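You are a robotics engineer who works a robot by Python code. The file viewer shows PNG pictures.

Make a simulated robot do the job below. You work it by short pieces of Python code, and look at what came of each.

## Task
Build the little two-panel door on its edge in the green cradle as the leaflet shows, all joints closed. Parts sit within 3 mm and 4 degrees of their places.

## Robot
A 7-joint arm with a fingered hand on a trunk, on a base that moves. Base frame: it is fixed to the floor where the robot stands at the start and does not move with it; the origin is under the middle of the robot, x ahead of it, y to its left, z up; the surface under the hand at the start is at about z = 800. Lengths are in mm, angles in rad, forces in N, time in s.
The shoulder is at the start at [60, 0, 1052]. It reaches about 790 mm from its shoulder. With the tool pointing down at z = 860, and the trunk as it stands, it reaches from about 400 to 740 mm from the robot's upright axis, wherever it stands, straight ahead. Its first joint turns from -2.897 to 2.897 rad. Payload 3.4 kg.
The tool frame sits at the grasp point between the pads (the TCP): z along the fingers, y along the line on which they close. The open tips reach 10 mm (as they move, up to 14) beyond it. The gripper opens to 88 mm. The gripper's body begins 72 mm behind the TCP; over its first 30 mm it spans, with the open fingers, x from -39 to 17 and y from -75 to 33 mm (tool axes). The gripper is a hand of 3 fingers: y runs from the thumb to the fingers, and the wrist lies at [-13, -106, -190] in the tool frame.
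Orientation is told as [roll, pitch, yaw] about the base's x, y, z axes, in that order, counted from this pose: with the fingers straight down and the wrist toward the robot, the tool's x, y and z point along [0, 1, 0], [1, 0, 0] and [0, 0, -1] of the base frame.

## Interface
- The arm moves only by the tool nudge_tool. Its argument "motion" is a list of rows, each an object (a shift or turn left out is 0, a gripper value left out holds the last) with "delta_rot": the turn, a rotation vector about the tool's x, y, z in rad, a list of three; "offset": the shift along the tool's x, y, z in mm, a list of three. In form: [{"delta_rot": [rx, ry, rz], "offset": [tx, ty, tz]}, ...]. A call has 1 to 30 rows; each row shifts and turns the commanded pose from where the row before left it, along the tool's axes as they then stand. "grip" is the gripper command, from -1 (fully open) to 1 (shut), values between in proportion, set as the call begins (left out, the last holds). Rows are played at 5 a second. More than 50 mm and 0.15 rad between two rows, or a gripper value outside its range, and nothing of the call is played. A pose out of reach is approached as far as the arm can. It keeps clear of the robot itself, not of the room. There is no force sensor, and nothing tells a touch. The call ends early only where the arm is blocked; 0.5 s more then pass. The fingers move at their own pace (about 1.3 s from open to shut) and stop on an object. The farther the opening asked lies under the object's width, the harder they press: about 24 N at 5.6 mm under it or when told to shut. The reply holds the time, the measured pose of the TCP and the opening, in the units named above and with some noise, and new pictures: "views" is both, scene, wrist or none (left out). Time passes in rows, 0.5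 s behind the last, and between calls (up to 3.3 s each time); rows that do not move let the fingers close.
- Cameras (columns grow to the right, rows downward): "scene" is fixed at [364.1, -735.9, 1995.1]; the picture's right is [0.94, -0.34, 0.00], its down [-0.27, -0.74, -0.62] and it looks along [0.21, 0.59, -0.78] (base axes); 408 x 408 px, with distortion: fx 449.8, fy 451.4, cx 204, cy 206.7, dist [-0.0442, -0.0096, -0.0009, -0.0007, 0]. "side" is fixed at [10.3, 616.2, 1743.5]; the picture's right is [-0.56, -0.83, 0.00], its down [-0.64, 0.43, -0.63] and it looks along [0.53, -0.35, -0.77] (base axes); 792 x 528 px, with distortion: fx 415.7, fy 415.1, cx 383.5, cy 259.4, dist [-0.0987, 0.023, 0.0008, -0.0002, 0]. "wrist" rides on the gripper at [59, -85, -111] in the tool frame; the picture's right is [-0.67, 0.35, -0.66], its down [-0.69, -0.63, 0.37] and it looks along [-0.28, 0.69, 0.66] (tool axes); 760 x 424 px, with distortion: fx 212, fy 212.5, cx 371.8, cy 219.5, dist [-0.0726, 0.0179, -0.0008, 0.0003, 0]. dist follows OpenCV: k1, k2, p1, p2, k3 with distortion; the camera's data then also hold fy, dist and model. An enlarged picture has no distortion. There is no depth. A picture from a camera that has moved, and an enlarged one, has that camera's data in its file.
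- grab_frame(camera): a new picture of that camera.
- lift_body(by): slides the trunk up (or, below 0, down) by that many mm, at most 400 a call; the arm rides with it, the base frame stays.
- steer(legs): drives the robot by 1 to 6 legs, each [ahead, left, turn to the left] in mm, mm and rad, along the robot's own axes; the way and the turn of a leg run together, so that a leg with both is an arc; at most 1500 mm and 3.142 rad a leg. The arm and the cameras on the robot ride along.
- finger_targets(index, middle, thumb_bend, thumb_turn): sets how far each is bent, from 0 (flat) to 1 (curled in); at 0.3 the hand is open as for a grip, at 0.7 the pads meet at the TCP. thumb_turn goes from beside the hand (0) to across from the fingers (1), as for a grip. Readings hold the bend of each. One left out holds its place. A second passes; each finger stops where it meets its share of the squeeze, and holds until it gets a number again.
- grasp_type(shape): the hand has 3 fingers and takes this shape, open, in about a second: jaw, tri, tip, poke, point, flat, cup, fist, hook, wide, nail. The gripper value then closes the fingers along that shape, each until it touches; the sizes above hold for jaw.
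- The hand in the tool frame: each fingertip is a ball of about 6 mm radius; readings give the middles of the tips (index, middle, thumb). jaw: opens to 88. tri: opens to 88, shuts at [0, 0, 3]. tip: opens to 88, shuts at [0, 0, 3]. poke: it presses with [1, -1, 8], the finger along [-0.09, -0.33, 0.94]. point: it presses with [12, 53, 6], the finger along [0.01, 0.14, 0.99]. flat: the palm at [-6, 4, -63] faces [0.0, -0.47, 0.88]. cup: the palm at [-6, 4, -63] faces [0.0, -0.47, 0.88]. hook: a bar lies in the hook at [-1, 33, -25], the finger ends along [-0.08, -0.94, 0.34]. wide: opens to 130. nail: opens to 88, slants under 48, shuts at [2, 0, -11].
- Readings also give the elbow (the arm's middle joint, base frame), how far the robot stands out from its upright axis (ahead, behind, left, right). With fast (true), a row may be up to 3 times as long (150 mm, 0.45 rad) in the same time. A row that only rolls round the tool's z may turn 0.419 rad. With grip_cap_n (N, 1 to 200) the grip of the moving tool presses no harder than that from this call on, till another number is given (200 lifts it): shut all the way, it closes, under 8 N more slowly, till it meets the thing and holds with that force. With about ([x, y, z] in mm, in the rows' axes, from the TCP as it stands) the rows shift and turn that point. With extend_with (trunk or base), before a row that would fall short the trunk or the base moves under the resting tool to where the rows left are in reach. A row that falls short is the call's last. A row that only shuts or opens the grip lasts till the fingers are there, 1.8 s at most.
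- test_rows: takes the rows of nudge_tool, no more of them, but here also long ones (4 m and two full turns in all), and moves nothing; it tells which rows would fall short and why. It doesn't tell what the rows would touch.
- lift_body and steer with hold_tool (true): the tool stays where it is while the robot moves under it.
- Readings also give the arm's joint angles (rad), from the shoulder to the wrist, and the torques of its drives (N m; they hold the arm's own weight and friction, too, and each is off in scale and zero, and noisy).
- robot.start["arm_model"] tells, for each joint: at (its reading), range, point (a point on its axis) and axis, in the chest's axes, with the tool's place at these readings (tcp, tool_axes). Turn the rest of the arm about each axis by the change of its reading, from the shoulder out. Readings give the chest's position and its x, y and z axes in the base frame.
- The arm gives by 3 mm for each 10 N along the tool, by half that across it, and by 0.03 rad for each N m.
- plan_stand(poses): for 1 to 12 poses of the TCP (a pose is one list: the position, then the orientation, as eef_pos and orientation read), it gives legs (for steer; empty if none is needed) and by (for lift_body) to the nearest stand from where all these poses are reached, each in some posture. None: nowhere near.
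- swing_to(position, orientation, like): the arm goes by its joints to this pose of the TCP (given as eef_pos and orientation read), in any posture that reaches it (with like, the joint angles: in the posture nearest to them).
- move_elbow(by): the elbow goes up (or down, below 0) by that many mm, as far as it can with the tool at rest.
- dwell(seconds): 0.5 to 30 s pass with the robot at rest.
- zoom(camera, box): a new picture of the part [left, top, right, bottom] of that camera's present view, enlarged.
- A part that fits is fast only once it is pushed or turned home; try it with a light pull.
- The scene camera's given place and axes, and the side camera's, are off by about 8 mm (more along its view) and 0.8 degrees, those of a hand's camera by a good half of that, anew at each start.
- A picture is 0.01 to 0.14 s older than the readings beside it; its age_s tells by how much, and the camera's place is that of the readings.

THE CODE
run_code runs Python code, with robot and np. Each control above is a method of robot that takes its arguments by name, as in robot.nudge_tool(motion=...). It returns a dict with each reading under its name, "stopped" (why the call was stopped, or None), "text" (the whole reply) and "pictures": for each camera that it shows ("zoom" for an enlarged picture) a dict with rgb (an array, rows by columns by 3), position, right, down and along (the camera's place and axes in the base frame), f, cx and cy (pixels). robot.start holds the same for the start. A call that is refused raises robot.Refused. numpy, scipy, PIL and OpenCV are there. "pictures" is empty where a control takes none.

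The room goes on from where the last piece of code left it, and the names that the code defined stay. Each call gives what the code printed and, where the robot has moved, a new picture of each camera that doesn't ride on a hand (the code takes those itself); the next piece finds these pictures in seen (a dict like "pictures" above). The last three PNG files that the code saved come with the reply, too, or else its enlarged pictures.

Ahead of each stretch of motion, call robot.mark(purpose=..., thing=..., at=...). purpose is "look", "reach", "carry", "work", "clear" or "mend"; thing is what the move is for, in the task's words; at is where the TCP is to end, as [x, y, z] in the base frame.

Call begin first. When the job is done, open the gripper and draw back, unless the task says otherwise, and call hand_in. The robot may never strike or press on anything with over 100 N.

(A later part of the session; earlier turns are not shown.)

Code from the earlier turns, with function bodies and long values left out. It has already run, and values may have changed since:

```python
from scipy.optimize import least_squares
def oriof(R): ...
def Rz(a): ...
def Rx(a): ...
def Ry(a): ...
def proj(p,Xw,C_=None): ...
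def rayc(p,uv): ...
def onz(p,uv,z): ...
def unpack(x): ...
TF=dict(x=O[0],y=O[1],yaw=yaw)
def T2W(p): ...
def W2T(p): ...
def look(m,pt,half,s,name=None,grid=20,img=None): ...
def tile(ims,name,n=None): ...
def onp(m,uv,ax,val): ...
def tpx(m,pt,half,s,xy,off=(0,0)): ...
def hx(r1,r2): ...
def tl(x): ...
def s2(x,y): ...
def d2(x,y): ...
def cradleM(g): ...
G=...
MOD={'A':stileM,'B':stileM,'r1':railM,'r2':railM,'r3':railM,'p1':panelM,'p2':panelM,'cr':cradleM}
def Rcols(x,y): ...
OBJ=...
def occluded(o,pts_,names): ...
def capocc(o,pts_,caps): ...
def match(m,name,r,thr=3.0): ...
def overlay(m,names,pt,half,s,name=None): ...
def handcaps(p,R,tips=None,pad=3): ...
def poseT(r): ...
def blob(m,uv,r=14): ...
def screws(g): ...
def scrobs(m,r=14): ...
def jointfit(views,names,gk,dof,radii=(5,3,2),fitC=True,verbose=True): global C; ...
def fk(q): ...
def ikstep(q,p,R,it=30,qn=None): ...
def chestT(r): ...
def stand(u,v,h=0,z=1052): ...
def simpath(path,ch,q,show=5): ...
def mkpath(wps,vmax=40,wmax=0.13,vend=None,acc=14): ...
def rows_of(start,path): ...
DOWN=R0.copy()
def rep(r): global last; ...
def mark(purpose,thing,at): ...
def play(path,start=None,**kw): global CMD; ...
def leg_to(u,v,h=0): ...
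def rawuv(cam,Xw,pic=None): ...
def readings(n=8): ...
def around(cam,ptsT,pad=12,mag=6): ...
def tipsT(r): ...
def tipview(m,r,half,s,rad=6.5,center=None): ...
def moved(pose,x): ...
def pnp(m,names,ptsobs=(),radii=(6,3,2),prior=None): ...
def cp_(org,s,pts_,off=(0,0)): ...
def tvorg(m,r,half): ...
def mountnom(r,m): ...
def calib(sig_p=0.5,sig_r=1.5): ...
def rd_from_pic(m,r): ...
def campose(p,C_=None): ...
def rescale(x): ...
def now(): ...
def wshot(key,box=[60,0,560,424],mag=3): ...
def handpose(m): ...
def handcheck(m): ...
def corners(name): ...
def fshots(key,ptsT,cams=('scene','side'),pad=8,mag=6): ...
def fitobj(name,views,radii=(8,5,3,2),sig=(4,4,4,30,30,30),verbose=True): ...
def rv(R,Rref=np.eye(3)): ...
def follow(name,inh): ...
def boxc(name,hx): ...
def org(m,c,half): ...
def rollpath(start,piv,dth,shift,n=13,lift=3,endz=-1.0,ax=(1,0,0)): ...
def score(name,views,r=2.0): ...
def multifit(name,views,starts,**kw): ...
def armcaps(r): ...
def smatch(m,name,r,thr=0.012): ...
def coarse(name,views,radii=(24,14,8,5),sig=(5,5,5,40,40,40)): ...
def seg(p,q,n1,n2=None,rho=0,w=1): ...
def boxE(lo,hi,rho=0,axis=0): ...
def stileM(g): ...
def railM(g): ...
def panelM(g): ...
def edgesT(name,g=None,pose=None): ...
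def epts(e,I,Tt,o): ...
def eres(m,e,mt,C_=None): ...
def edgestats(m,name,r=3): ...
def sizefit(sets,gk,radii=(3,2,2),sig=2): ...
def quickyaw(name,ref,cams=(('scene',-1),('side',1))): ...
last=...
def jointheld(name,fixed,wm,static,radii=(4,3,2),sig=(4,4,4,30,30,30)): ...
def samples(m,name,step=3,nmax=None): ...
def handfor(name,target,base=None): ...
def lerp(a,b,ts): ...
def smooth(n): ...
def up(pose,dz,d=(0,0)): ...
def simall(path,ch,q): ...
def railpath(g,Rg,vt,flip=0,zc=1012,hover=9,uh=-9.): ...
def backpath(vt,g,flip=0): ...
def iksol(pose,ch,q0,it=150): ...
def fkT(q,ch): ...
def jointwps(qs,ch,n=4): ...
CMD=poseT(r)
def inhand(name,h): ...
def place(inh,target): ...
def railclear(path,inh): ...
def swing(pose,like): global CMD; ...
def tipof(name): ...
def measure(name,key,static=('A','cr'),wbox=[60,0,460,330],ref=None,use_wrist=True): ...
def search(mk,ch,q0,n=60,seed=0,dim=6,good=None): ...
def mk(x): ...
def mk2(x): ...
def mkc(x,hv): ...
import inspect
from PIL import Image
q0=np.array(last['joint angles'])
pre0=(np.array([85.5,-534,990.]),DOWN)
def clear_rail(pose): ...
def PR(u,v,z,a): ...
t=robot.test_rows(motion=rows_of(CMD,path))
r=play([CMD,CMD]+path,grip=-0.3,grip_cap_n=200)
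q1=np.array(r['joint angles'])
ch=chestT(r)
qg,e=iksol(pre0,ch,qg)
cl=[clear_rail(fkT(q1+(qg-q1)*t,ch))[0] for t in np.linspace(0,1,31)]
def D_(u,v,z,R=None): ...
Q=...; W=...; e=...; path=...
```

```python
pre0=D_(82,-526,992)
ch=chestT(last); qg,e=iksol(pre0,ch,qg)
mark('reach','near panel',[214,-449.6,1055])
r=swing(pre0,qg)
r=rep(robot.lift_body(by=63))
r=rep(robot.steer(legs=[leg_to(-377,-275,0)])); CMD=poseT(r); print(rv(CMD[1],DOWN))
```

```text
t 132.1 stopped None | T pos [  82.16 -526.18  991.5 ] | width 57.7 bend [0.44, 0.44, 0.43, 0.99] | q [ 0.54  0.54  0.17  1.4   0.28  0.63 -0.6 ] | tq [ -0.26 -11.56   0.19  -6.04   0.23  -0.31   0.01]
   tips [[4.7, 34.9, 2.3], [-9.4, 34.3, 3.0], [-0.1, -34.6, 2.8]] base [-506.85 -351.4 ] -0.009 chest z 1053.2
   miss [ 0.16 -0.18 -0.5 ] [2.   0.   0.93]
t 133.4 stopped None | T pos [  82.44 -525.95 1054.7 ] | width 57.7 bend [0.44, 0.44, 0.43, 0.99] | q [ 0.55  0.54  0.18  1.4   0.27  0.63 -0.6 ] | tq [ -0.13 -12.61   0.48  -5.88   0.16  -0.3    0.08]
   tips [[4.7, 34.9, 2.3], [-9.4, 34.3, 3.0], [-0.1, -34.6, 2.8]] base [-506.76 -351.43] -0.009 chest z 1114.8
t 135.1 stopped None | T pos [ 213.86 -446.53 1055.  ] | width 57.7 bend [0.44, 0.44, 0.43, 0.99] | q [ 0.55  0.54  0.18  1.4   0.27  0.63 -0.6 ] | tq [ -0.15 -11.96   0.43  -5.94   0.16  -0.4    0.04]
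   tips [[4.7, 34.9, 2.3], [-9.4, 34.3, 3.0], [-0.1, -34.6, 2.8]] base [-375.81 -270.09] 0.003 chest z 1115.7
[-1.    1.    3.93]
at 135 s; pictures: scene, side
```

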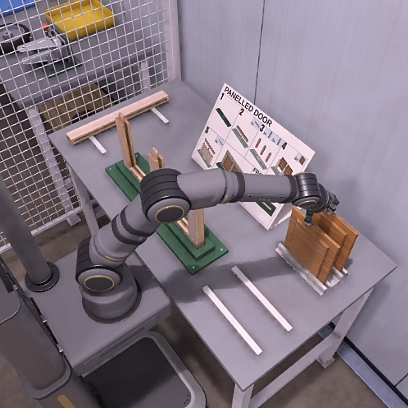

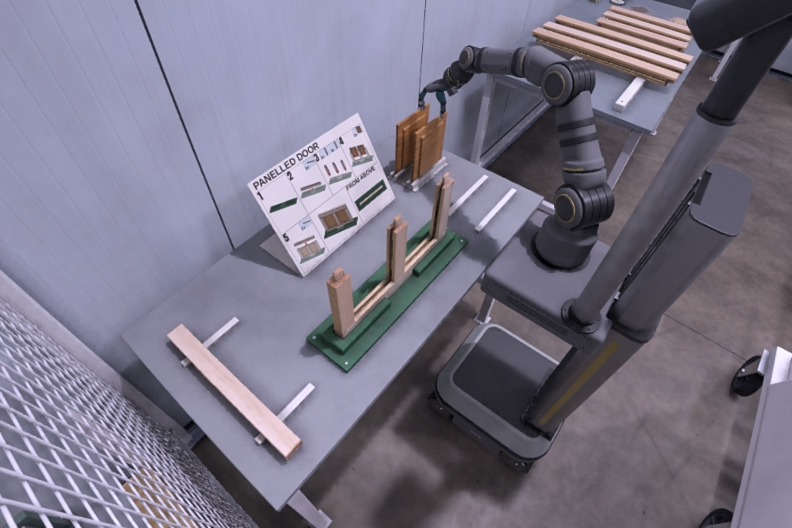

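```python
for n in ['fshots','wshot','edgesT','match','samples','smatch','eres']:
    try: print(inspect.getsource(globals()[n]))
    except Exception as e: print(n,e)
p=robot.grab_frame(camera='wrist')['pictures']['wrist']; Image.fromarray(p['rgb']).resize((1520,848),Image.LANCZOS).save('/tmp/w.png')
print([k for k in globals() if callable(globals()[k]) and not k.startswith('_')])
```

```text
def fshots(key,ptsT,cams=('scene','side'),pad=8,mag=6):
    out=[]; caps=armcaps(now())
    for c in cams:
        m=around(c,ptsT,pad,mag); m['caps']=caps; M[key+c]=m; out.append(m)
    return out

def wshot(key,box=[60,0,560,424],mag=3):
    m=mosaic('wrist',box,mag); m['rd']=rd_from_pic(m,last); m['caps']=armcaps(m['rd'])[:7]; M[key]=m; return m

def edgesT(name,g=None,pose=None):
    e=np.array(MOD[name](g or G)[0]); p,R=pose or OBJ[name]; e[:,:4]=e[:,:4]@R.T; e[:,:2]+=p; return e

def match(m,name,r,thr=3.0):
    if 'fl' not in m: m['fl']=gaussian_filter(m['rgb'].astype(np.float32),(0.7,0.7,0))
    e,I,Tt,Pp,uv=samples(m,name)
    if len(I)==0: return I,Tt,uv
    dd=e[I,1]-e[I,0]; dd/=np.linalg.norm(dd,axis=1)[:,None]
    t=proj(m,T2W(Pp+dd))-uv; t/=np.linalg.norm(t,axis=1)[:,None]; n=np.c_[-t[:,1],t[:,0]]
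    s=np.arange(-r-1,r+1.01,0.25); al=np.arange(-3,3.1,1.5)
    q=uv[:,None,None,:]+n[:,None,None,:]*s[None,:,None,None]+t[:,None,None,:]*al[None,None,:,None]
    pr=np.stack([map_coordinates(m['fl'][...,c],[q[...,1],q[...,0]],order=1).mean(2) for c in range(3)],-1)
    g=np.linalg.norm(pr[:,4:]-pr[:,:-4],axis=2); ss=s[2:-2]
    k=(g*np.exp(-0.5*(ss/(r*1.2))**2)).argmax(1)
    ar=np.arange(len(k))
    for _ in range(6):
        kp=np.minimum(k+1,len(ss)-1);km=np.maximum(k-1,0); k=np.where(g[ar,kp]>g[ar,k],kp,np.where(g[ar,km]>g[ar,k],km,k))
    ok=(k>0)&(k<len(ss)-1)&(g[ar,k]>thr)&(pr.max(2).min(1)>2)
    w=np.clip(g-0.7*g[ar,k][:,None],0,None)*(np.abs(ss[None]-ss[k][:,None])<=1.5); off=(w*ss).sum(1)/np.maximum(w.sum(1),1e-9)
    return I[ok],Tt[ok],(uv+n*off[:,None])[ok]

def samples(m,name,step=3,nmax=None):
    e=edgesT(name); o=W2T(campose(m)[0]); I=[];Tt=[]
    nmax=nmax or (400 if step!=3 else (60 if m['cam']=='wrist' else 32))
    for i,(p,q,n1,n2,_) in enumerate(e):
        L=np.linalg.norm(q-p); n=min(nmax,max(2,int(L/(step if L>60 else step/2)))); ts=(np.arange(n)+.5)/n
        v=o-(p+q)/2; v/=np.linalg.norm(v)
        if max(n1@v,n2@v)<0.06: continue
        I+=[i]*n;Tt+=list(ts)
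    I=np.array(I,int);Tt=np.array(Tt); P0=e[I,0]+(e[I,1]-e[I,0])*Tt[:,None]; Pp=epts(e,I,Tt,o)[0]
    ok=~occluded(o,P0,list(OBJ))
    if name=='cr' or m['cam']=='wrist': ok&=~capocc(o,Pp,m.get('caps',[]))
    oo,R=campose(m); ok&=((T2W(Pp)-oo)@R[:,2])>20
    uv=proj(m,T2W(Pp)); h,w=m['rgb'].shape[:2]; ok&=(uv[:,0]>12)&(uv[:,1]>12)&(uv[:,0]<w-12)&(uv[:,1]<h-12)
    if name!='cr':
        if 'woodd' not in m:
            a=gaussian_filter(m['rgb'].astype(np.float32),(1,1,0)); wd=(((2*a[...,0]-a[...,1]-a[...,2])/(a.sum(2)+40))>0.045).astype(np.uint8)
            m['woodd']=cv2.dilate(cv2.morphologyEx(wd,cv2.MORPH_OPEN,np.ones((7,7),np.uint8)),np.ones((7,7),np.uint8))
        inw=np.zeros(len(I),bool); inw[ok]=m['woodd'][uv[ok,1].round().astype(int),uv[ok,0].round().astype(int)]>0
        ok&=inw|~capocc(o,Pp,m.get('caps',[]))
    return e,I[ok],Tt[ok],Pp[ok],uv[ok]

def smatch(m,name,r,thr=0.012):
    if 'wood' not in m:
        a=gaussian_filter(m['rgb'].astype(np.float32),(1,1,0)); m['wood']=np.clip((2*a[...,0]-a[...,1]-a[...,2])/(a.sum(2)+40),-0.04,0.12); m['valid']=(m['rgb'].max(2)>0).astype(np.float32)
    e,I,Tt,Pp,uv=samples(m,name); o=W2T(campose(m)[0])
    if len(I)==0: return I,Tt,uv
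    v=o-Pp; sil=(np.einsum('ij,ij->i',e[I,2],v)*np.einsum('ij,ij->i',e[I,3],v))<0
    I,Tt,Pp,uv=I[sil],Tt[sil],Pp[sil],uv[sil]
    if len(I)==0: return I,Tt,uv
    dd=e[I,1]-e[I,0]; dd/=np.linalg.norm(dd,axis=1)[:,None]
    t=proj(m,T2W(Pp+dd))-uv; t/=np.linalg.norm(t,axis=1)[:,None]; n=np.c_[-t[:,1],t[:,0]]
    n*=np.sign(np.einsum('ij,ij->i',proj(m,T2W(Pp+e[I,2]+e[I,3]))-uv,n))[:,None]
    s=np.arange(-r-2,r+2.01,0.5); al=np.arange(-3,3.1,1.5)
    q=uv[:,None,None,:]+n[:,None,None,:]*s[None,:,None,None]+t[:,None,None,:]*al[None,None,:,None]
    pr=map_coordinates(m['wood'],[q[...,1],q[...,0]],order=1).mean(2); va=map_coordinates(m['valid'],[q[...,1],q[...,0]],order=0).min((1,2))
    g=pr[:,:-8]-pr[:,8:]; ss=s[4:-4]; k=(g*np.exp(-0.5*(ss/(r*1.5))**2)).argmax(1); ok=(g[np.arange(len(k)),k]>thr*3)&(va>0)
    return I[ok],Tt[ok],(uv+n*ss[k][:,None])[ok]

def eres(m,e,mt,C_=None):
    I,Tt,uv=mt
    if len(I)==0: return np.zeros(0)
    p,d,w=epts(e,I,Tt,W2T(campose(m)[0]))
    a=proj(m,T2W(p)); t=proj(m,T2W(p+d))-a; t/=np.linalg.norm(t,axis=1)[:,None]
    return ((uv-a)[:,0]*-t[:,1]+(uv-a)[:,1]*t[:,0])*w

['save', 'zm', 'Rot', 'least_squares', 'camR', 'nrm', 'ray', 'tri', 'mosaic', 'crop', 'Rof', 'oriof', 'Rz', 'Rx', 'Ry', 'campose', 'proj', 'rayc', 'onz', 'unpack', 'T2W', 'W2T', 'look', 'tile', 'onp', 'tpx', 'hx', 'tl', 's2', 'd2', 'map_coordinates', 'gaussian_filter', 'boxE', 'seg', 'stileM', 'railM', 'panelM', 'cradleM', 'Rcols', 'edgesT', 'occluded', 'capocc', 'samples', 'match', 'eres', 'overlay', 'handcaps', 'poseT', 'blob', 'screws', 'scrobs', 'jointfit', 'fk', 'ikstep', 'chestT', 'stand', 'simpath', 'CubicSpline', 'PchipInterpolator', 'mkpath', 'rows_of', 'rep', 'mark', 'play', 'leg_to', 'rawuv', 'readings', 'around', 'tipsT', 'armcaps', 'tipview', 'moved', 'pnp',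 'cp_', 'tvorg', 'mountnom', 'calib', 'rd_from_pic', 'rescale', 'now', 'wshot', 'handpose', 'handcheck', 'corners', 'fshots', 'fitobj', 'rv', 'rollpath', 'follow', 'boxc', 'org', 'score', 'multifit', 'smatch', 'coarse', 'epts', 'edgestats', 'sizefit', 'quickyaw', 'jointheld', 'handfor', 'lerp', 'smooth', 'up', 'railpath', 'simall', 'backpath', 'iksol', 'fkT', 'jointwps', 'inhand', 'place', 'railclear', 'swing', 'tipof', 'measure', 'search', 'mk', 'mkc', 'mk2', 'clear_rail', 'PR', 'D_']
at 135 s; pictures: w.png
```

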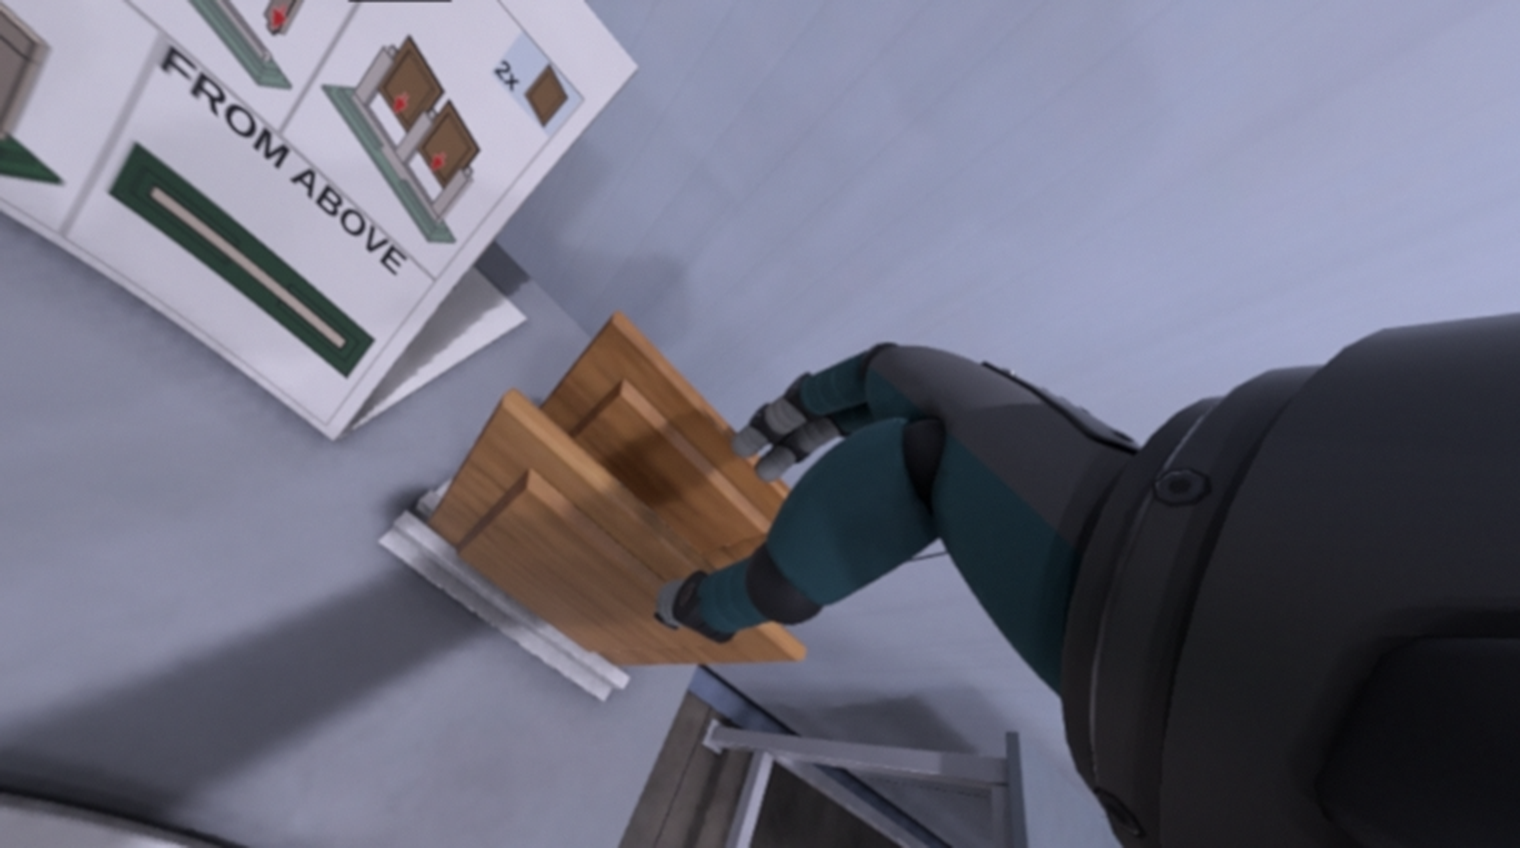

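```python
wm=wshot('p1w',[170,130,430,370],5)
vs=fshots('p1',np.r_[corners('p1'),corners('p2')])
a=overlay(wm,['p1','p2'],[214,-440,975],600,1)
Image.fromarray(a).save('/tmp/a.png')
Image.fromarray(wm['rgb']).save('/tmp/b.png')
tile([overlay(m,['p1','p2'],[250,-450,915],260 if m['cam']=='scene' else 260,1.5) for m in vs],'/tmp/c.png')
```

```text
at 135 s; pictures: a.png, b.png, c.png
```

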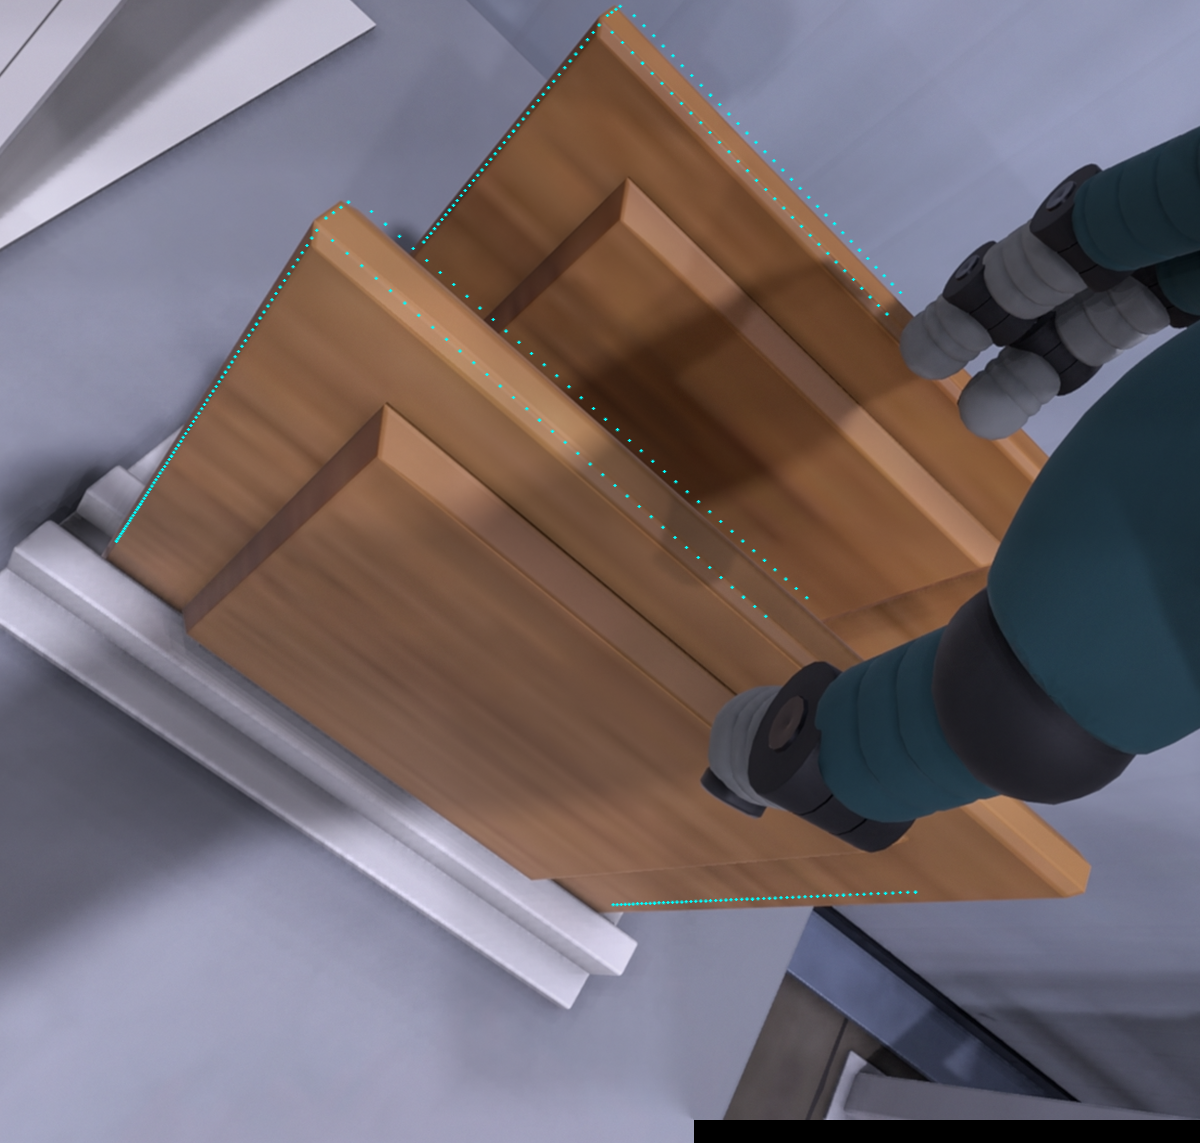

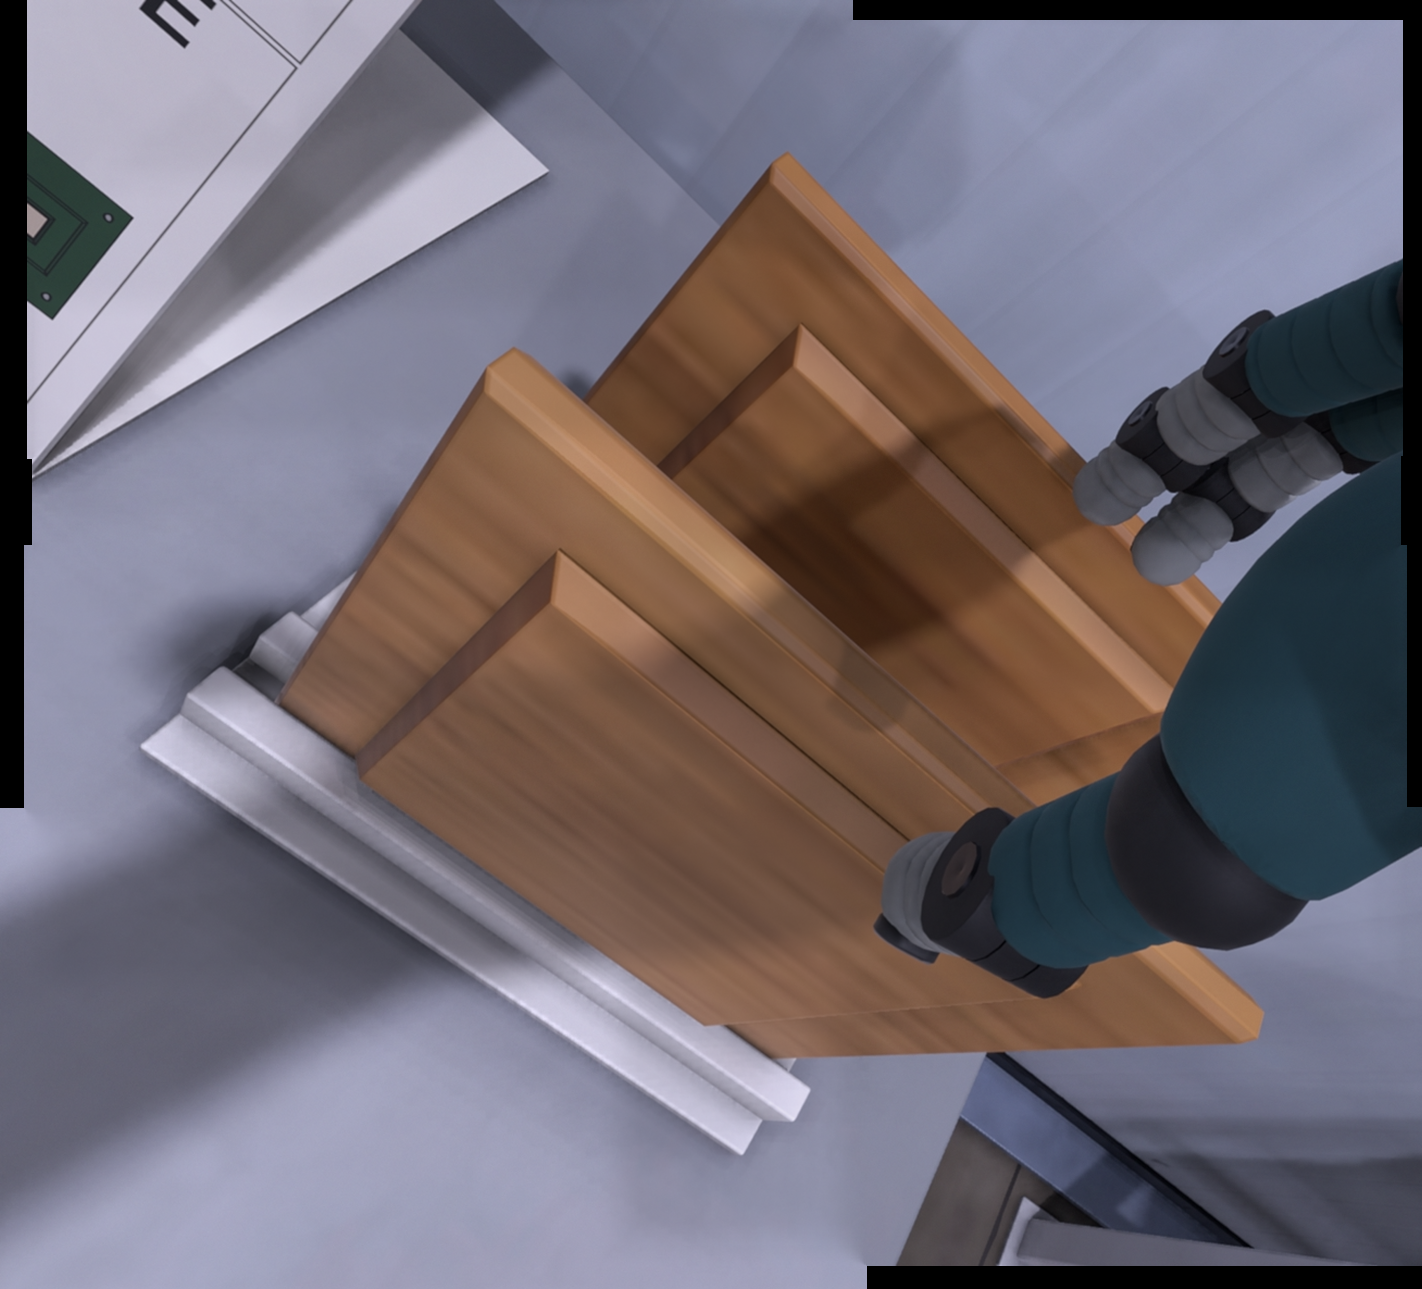

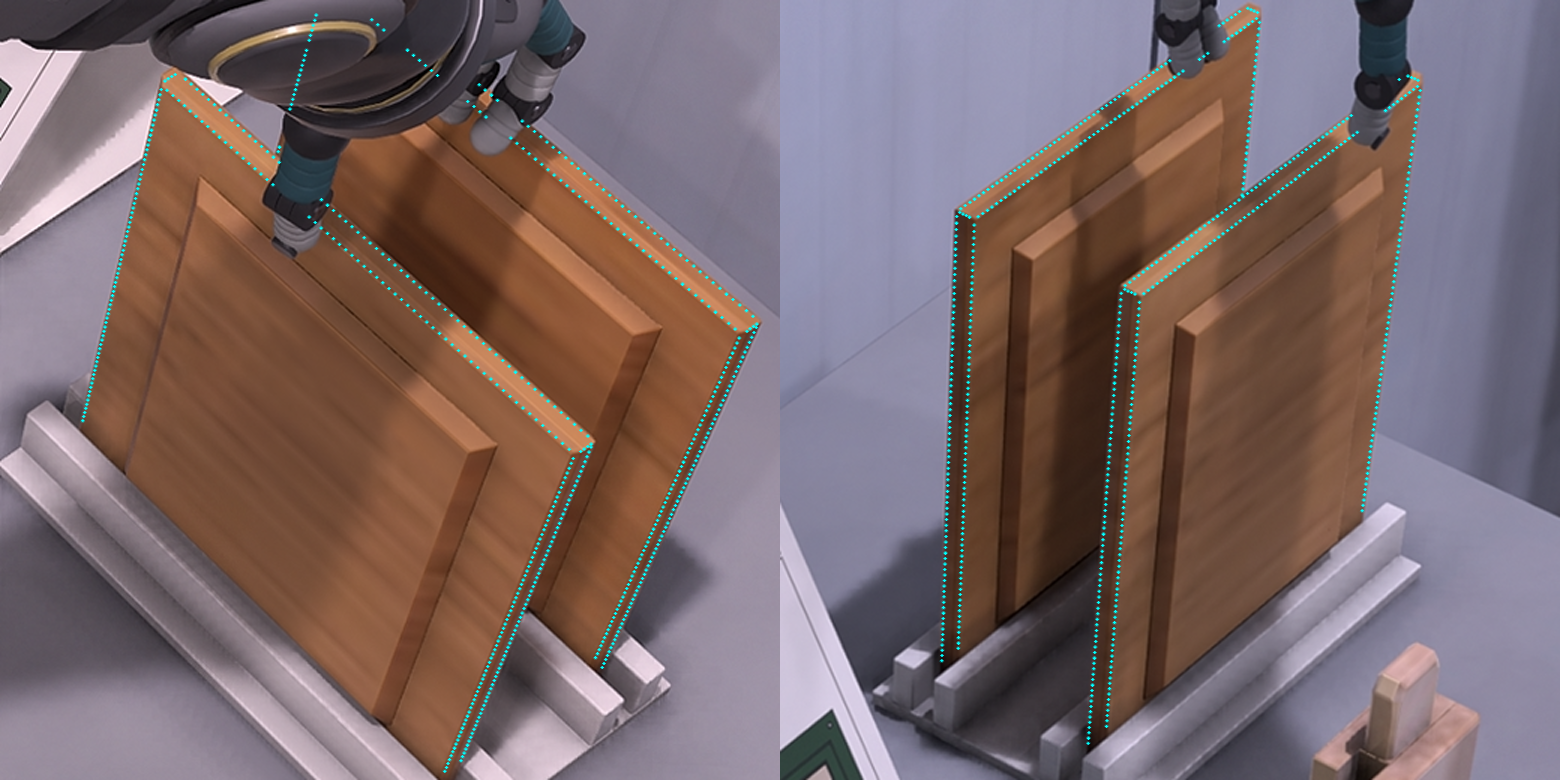

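```python
G.update(pw=170.5,pt=8.7,pc1=2.0,pc2=3.0,pm=22.0,pmz=22.0,pb=5.0,pf=19.0)
def nr(v): v=np.array(v,float); return v/np.linalg.norm(v)
def panelM(g):
    W,H,T=g['pw']/2,g['ph']/2,g['pt']/2; m=g['pm']; mz=g['pmz']; F=g['pf']/2; b=g['pb']; c1,c2=g['pc1'],g['pc2']; E=[]
    A=lambda *a: np.array(a,float)
    for sx in (-1,1):
        for sz in (-1,1):
            nc=nr([sx*c2,0,sz*c1])
            E.append(seg(A(sx*T,-W+2,sz*(H-c2)),A(sx*T,W-2,sz*(H-c2)),A(sx,0,0),nc,0))
            E.append(seg(A(sx*(T-c1),-W+2,sz*H),A(sx*(T-c1),W-2,sz*H),A(0,0,sz),nc,0))
            nb=nr([sx*b,0,sz*(F-T)])
            E.append(seg(A(sx*T,-W+m+2,sz*(H-mz)),A(sx*T,W-m-2,sz*(H-mz)),nb,nb,0))
            E.append(seg(A(sx*F,-W+m+b+2,sz*(H-mz-b)),A(sx*F,W-m-b-2,sz*(H-mz-b)),A(sx,0,0),nb,0))
        for sy in (-1,1):
            E.append(seg(A(sx*T,sy*W,-H+c2+2),A(sx*T,sy*W,H-c2-2),A(sx,0,0),A(0,sy,0),0))
            nb=nr([sx*b,sy*(F-T),0])
            E.append(seg(A(sx*T,sy*(W-m),-H+mz+2),A(sx*T,sy*(W-m),H-mz-2),nb,nb,0))
            E.append(seg(A(sx*F,sy*(W-m-b),-H+mz+b+2),A(sx*F,sy*(W-m-b),H-mz-b-2),A(sx,0,0),nb,0))
    for sy in (-1,1):
        for sz in (-1,1): E.append(seg(A(-T+c1,sy*W,sz*H),A(T-c1,sy*W,sz*H),A(0,sy,0),A(0,0,sz),0))
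    return E,[([-T,-W,-H+c2],[T,W,H-c2]),([-T+c1,-W,-H],[T-c1,W,H]),([-F,-W+m+b,-H+mz+b],[F,W-m-b,H-mz-b])]
MOD['p1']=MOD['p2']=panelM
print(MOD['rack'](G)[1])
a=overlay(wm,['p1','p2'],[214,-440,975],600,1)
Image.fromarray(a).save('/tmp/a.png')
tile([overlay(m,['p1','p2'],[250,-450,915],260,1.5) for m in vs],'/tmp/c.png')
```

```text
[([194, -550, 804], [210.5, -351, 833]), ([218.5, -550, 804], [231, -351, 833]), ([267, -550, 804], [280.5, -351, 833])]
at 135 s; pictures: a.png, c.png
```

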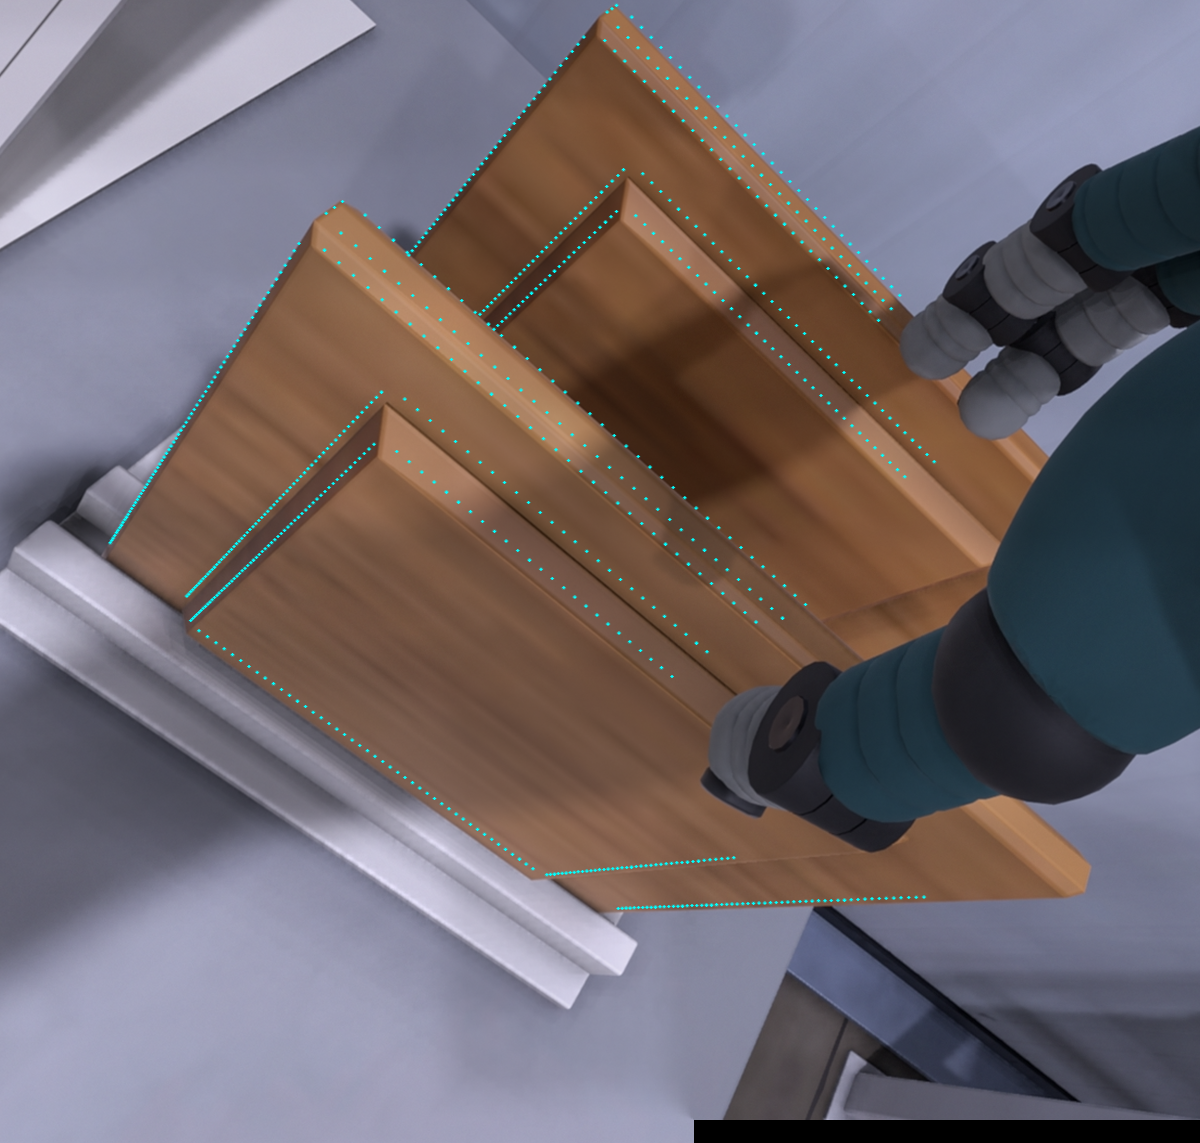

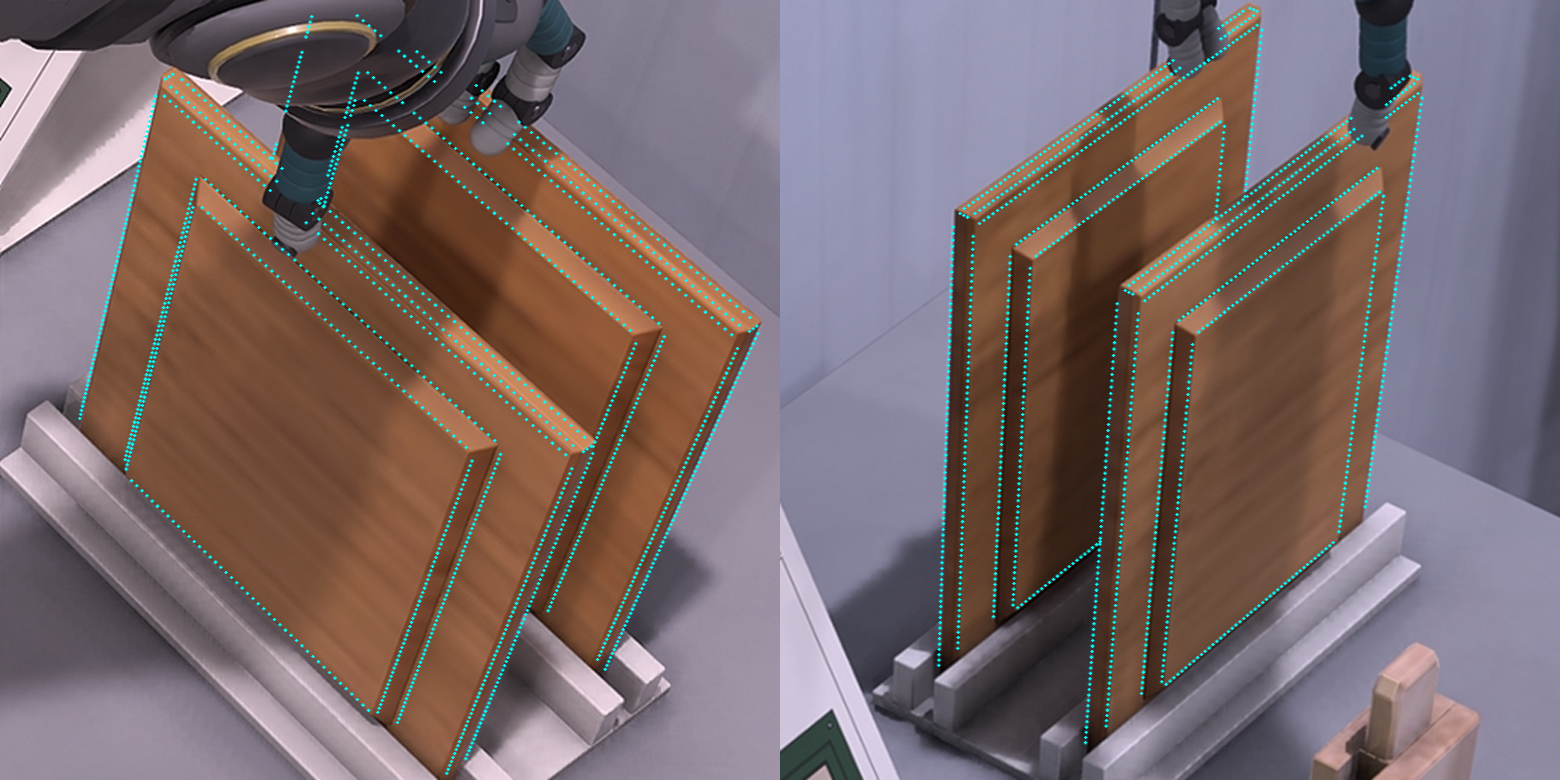

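```python
G.update(pm=23.5,pmz=23.5,pc1=1.5,pc2=2.5)
def ploc(n,x,y,z): return OBJ[n][0]+OBJ[n][1]@np.array([x,y,z],float)
W_,H_,T_,F_=G['pw']/2,G['ph']/2,G['pt']/2,G['pf']/2; m_=G['pm']; b_=G['pb']
obs=[(ploc('p1',-T_,W_-m_,H_-m_),np.array([559,548.])),(ploc('p1',-F_,W_-m_-b_,H_-m_-b_),np.array([553,607.])),(ploc('p1',-F_,W_-m_-b_,-H_+m_+b_),np.array([361,777.])),(ploc('p1',-F_,-W_+m_+b_,-H_+m_+b_),np.array([705,1025.])),
     (ploc('p2',-T_,W_-m_,H_-m_),np.array([800,324.])),(ploc('p2',-F_,W_-m_-b_,H_-m_-b_),np.array([795,364.])),(ploc('p1',-T_,W_,H_-2.5),np.array([486,395.])),(ploc('p1',-T_,-W_,H_-2.5),np.array([1247,1041.]))]
wm.pop('poseT',None); pnp(wm,['p1','p2'],obs,radii=())if False else None
o,R=campose(wm); wm['poseT']=(W2T(o),Rz(-TF['yaw'])@R); c0=wm['poseT']
def f(x):
    wm['poseT']=moved(c0,x); return np.r_[np.concatenate([proj(wm,T2W(a))[0]-b for a,b in obs]),x/[1,1,1,2,2,2]]
s=least_squares(f,np.zeros(6)); f(s.x); print(s.x,s.fun)
def allfit(names,views,wms,gk,radii=(5,3,2),gs=1.5,ps=(3,3,3,20,20,20)):
    cs0=[w['poseT'] for w in wms]
    for r in radii:
        g0=dict(G); P0=[OBJ[n] for n in names]; cs=[w['poseT'] for w in wms]
        mts=[[(m,match(m,n,r*(1.3 if m['cam']=='wrist' else 0.8))) for m in views+wms] for n in names]; k=len(gk)
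        def f(x):
            g=dict(g0); g.update({a:g0[a]+v for a,v in zip(gk,x)}); rr=[x[:k]/gs]
            for j,w in enumerate(wms):
                d=x[k+6*len(names)+6*j:][:6]; w['poseT']=moved(cs[j],d); rr.append(d/[2,2,2,5,5,5])
            for j,n in enumerate(names):
                d=x[k+6*j:k+6*j+6]; e=edgesT(n,g,moved(P0[j],d)); rr+=[eres(m,e,mt)*(0.7 if m['cam']=='wrist' else 1) for m,mt in mts[j]]+[d/np.array(ps)]
            return np.concatenate(rr)
        s=least_squares(f,np.zeros(k+6*len(names)+6*len(wms)),loss='cauchy',f_scale=0.6,x_scale='jac',max_nfev=25); f(s.x)
        for a,v in zip(gk,s.x): G[a]=float(g0[a]+v)
        for j,n in enumerate(names): OBJ[n]=moved(P0[j],s.x[k+6*j:k+6*j+6])
        print(r,np.median(np.abs(s.fun)).round(3),{a:round(G[a],2) for a in gk})
    for n in names: print(n,OBJ[n][0],rv(OBJ[n][1],np.eye(3)))
G0p=dict(G); O0p=dict(OBJ)
allfit(['p1','p2'],vs,[wm],['pw','ph','pt','pm','pmz','pb','pf'],radii=(4,3,2,2))
handcheck(wm)
Image.fromarray(overlay(wm,['p1','p2'],[214,-440,975],600,1)).save('/tmp/a.png')
tile([overlay(m,['p1','p2'],[250,-450,915],260,1.5) for m in vs],'/tmp/c.png')
```

```text
[ 0.32  2.45 -0.02 -4.88 -5.84 -5.69] [ 5.    3.46  3.41 -2.93 -0.42  2.51  3.86 -1.16  2.68  0.48  0.64  2.34 -7.86 -4.78 -4.89  1.73  0.32  2.45 -0.02 -2.44 -2.92 -2.85]
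4 0.374 {'pw': 169.59, 'ph': 211.22, 'pt': 8.57, 'pm': 23.13, 'pmz': 24.69, 'pb': 4.9, 'pf': 19.31}
3 0.319 {'pw': 169.61, 'ph': 211.72, 'pt': 8.4, 'pm': 23.16, 'pmz': 24.96, 'pb': 4.91, 'pf': 19.17}
2 0.285 {'pw': 169.67, 'ph': 211.85, 'pt': 8.34, 'pm': 23.21, 'pmz': 25.01, 'pb': 4.92, 'pf': 19.14}
2 0.285 {'pw': 169.66, 'ph': 211.89, 'pt': 8.35, 'pm': 23.21, 'pmz': 25.03, 'pb': 4.92, 'pf': 19.14}
p1 [ 214.57 -449.62  912.52] [-0.78  0.96  1.23]
p2 [ 284.49 -449.73  912.53] [-0.32  0.94  3.03]
hand by picture [ 214.81 -446.23 1055.36] minus reading [1.5  0.23 1.74] [-1.1  -1.12 -3.18]
at 135 s; pictures: a.png, c.png
```

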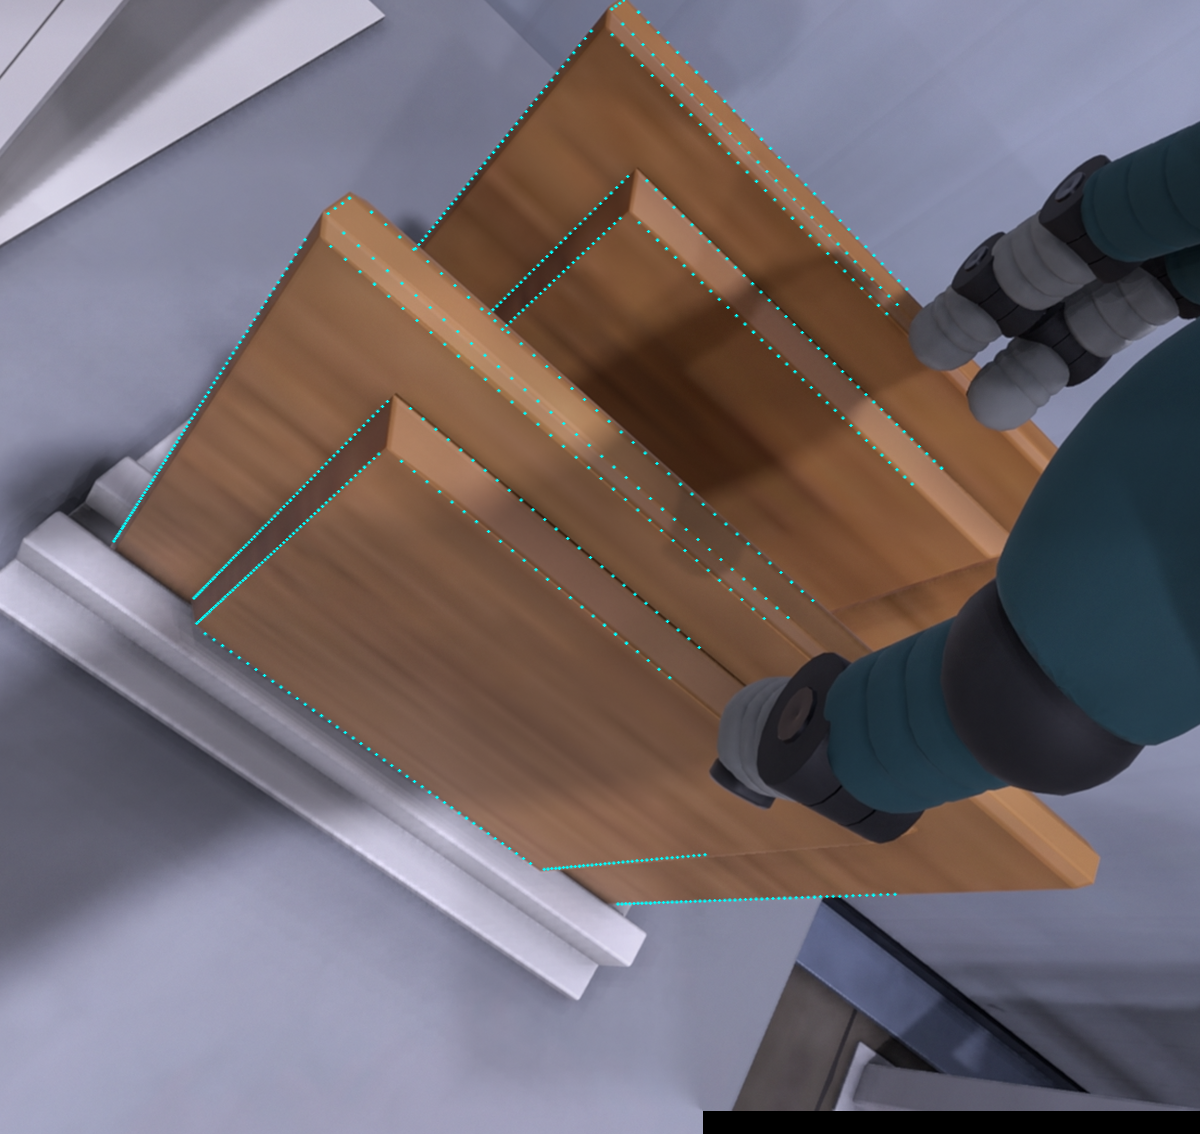

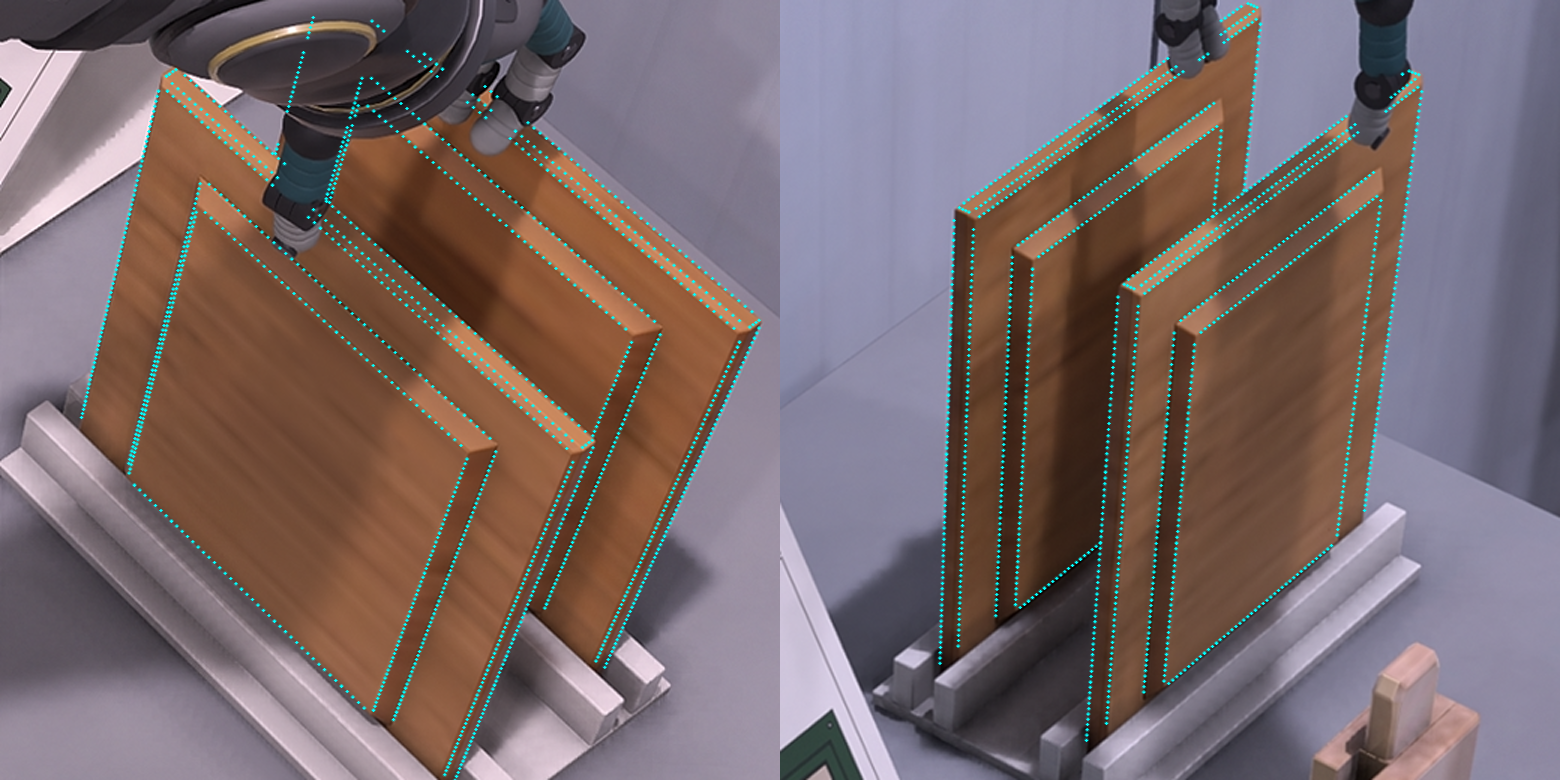

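```python
G.update(ph=208.3,pmz=23.2,pc1=1.0,pc2=1.5)
allfit(['p1','p2'],vs,[wm],['pw','ph','pt','pm','pmz','pb','pf','pc1','pc2'],radii=(2,2,1.5),gs=0.7)
handcheck(wm)
Image.fromarray(overlay(wm,['p1','p2'],[214,-390,1005],200,3)).save('/tmp/a.png')
print('top',OBJ['p1'][0][2]+G['ph']/2,'bottom',OBJ['p1'][0][2]-G['ph']/2)
```

```text
2 0.259 {'pw': 169.74, 'ph': 208.47, 'pt': 8.16, 'pm': 23.27, 'pmz': 23.3, 'pb': 4.93, 'pf': 19.02, 'pc1': 0.24, 'pc2': 0.97}
2 0.293 {'pw': 169.62, 'ph': 208.54, 'pt': 8.31, 'pm': 23.21, 'pmz': 23.31, 'pb': 4.93, 'pf': 19.07, 'pc1': 0.07, 'pc2': 0.76}
1.5 0.28 {'pw': 169.57, 'ph': 208.52, 'pt': 8.38, 'pm': 23.19, 'pmz': 23.26, 'pb': 4.93, 'pf': 19.13, 'pc1': 0.03, 'pc2': 0.66}
p1 [ 214.6  -449.67  912.4 ] [-0.36  0.34  1.58]
p2 [ 284.48 -449.74  912.53] [0.51 0.13 2.23]
hand by picture [ 214.93 -446.32 1055.14] minus reading [1.61 0.14 1.52] [-1.06 -0.84 -2.37]
top 1016.6573987883544 bottom 808.1423982630756
at 135 s; pictures: a.png
```

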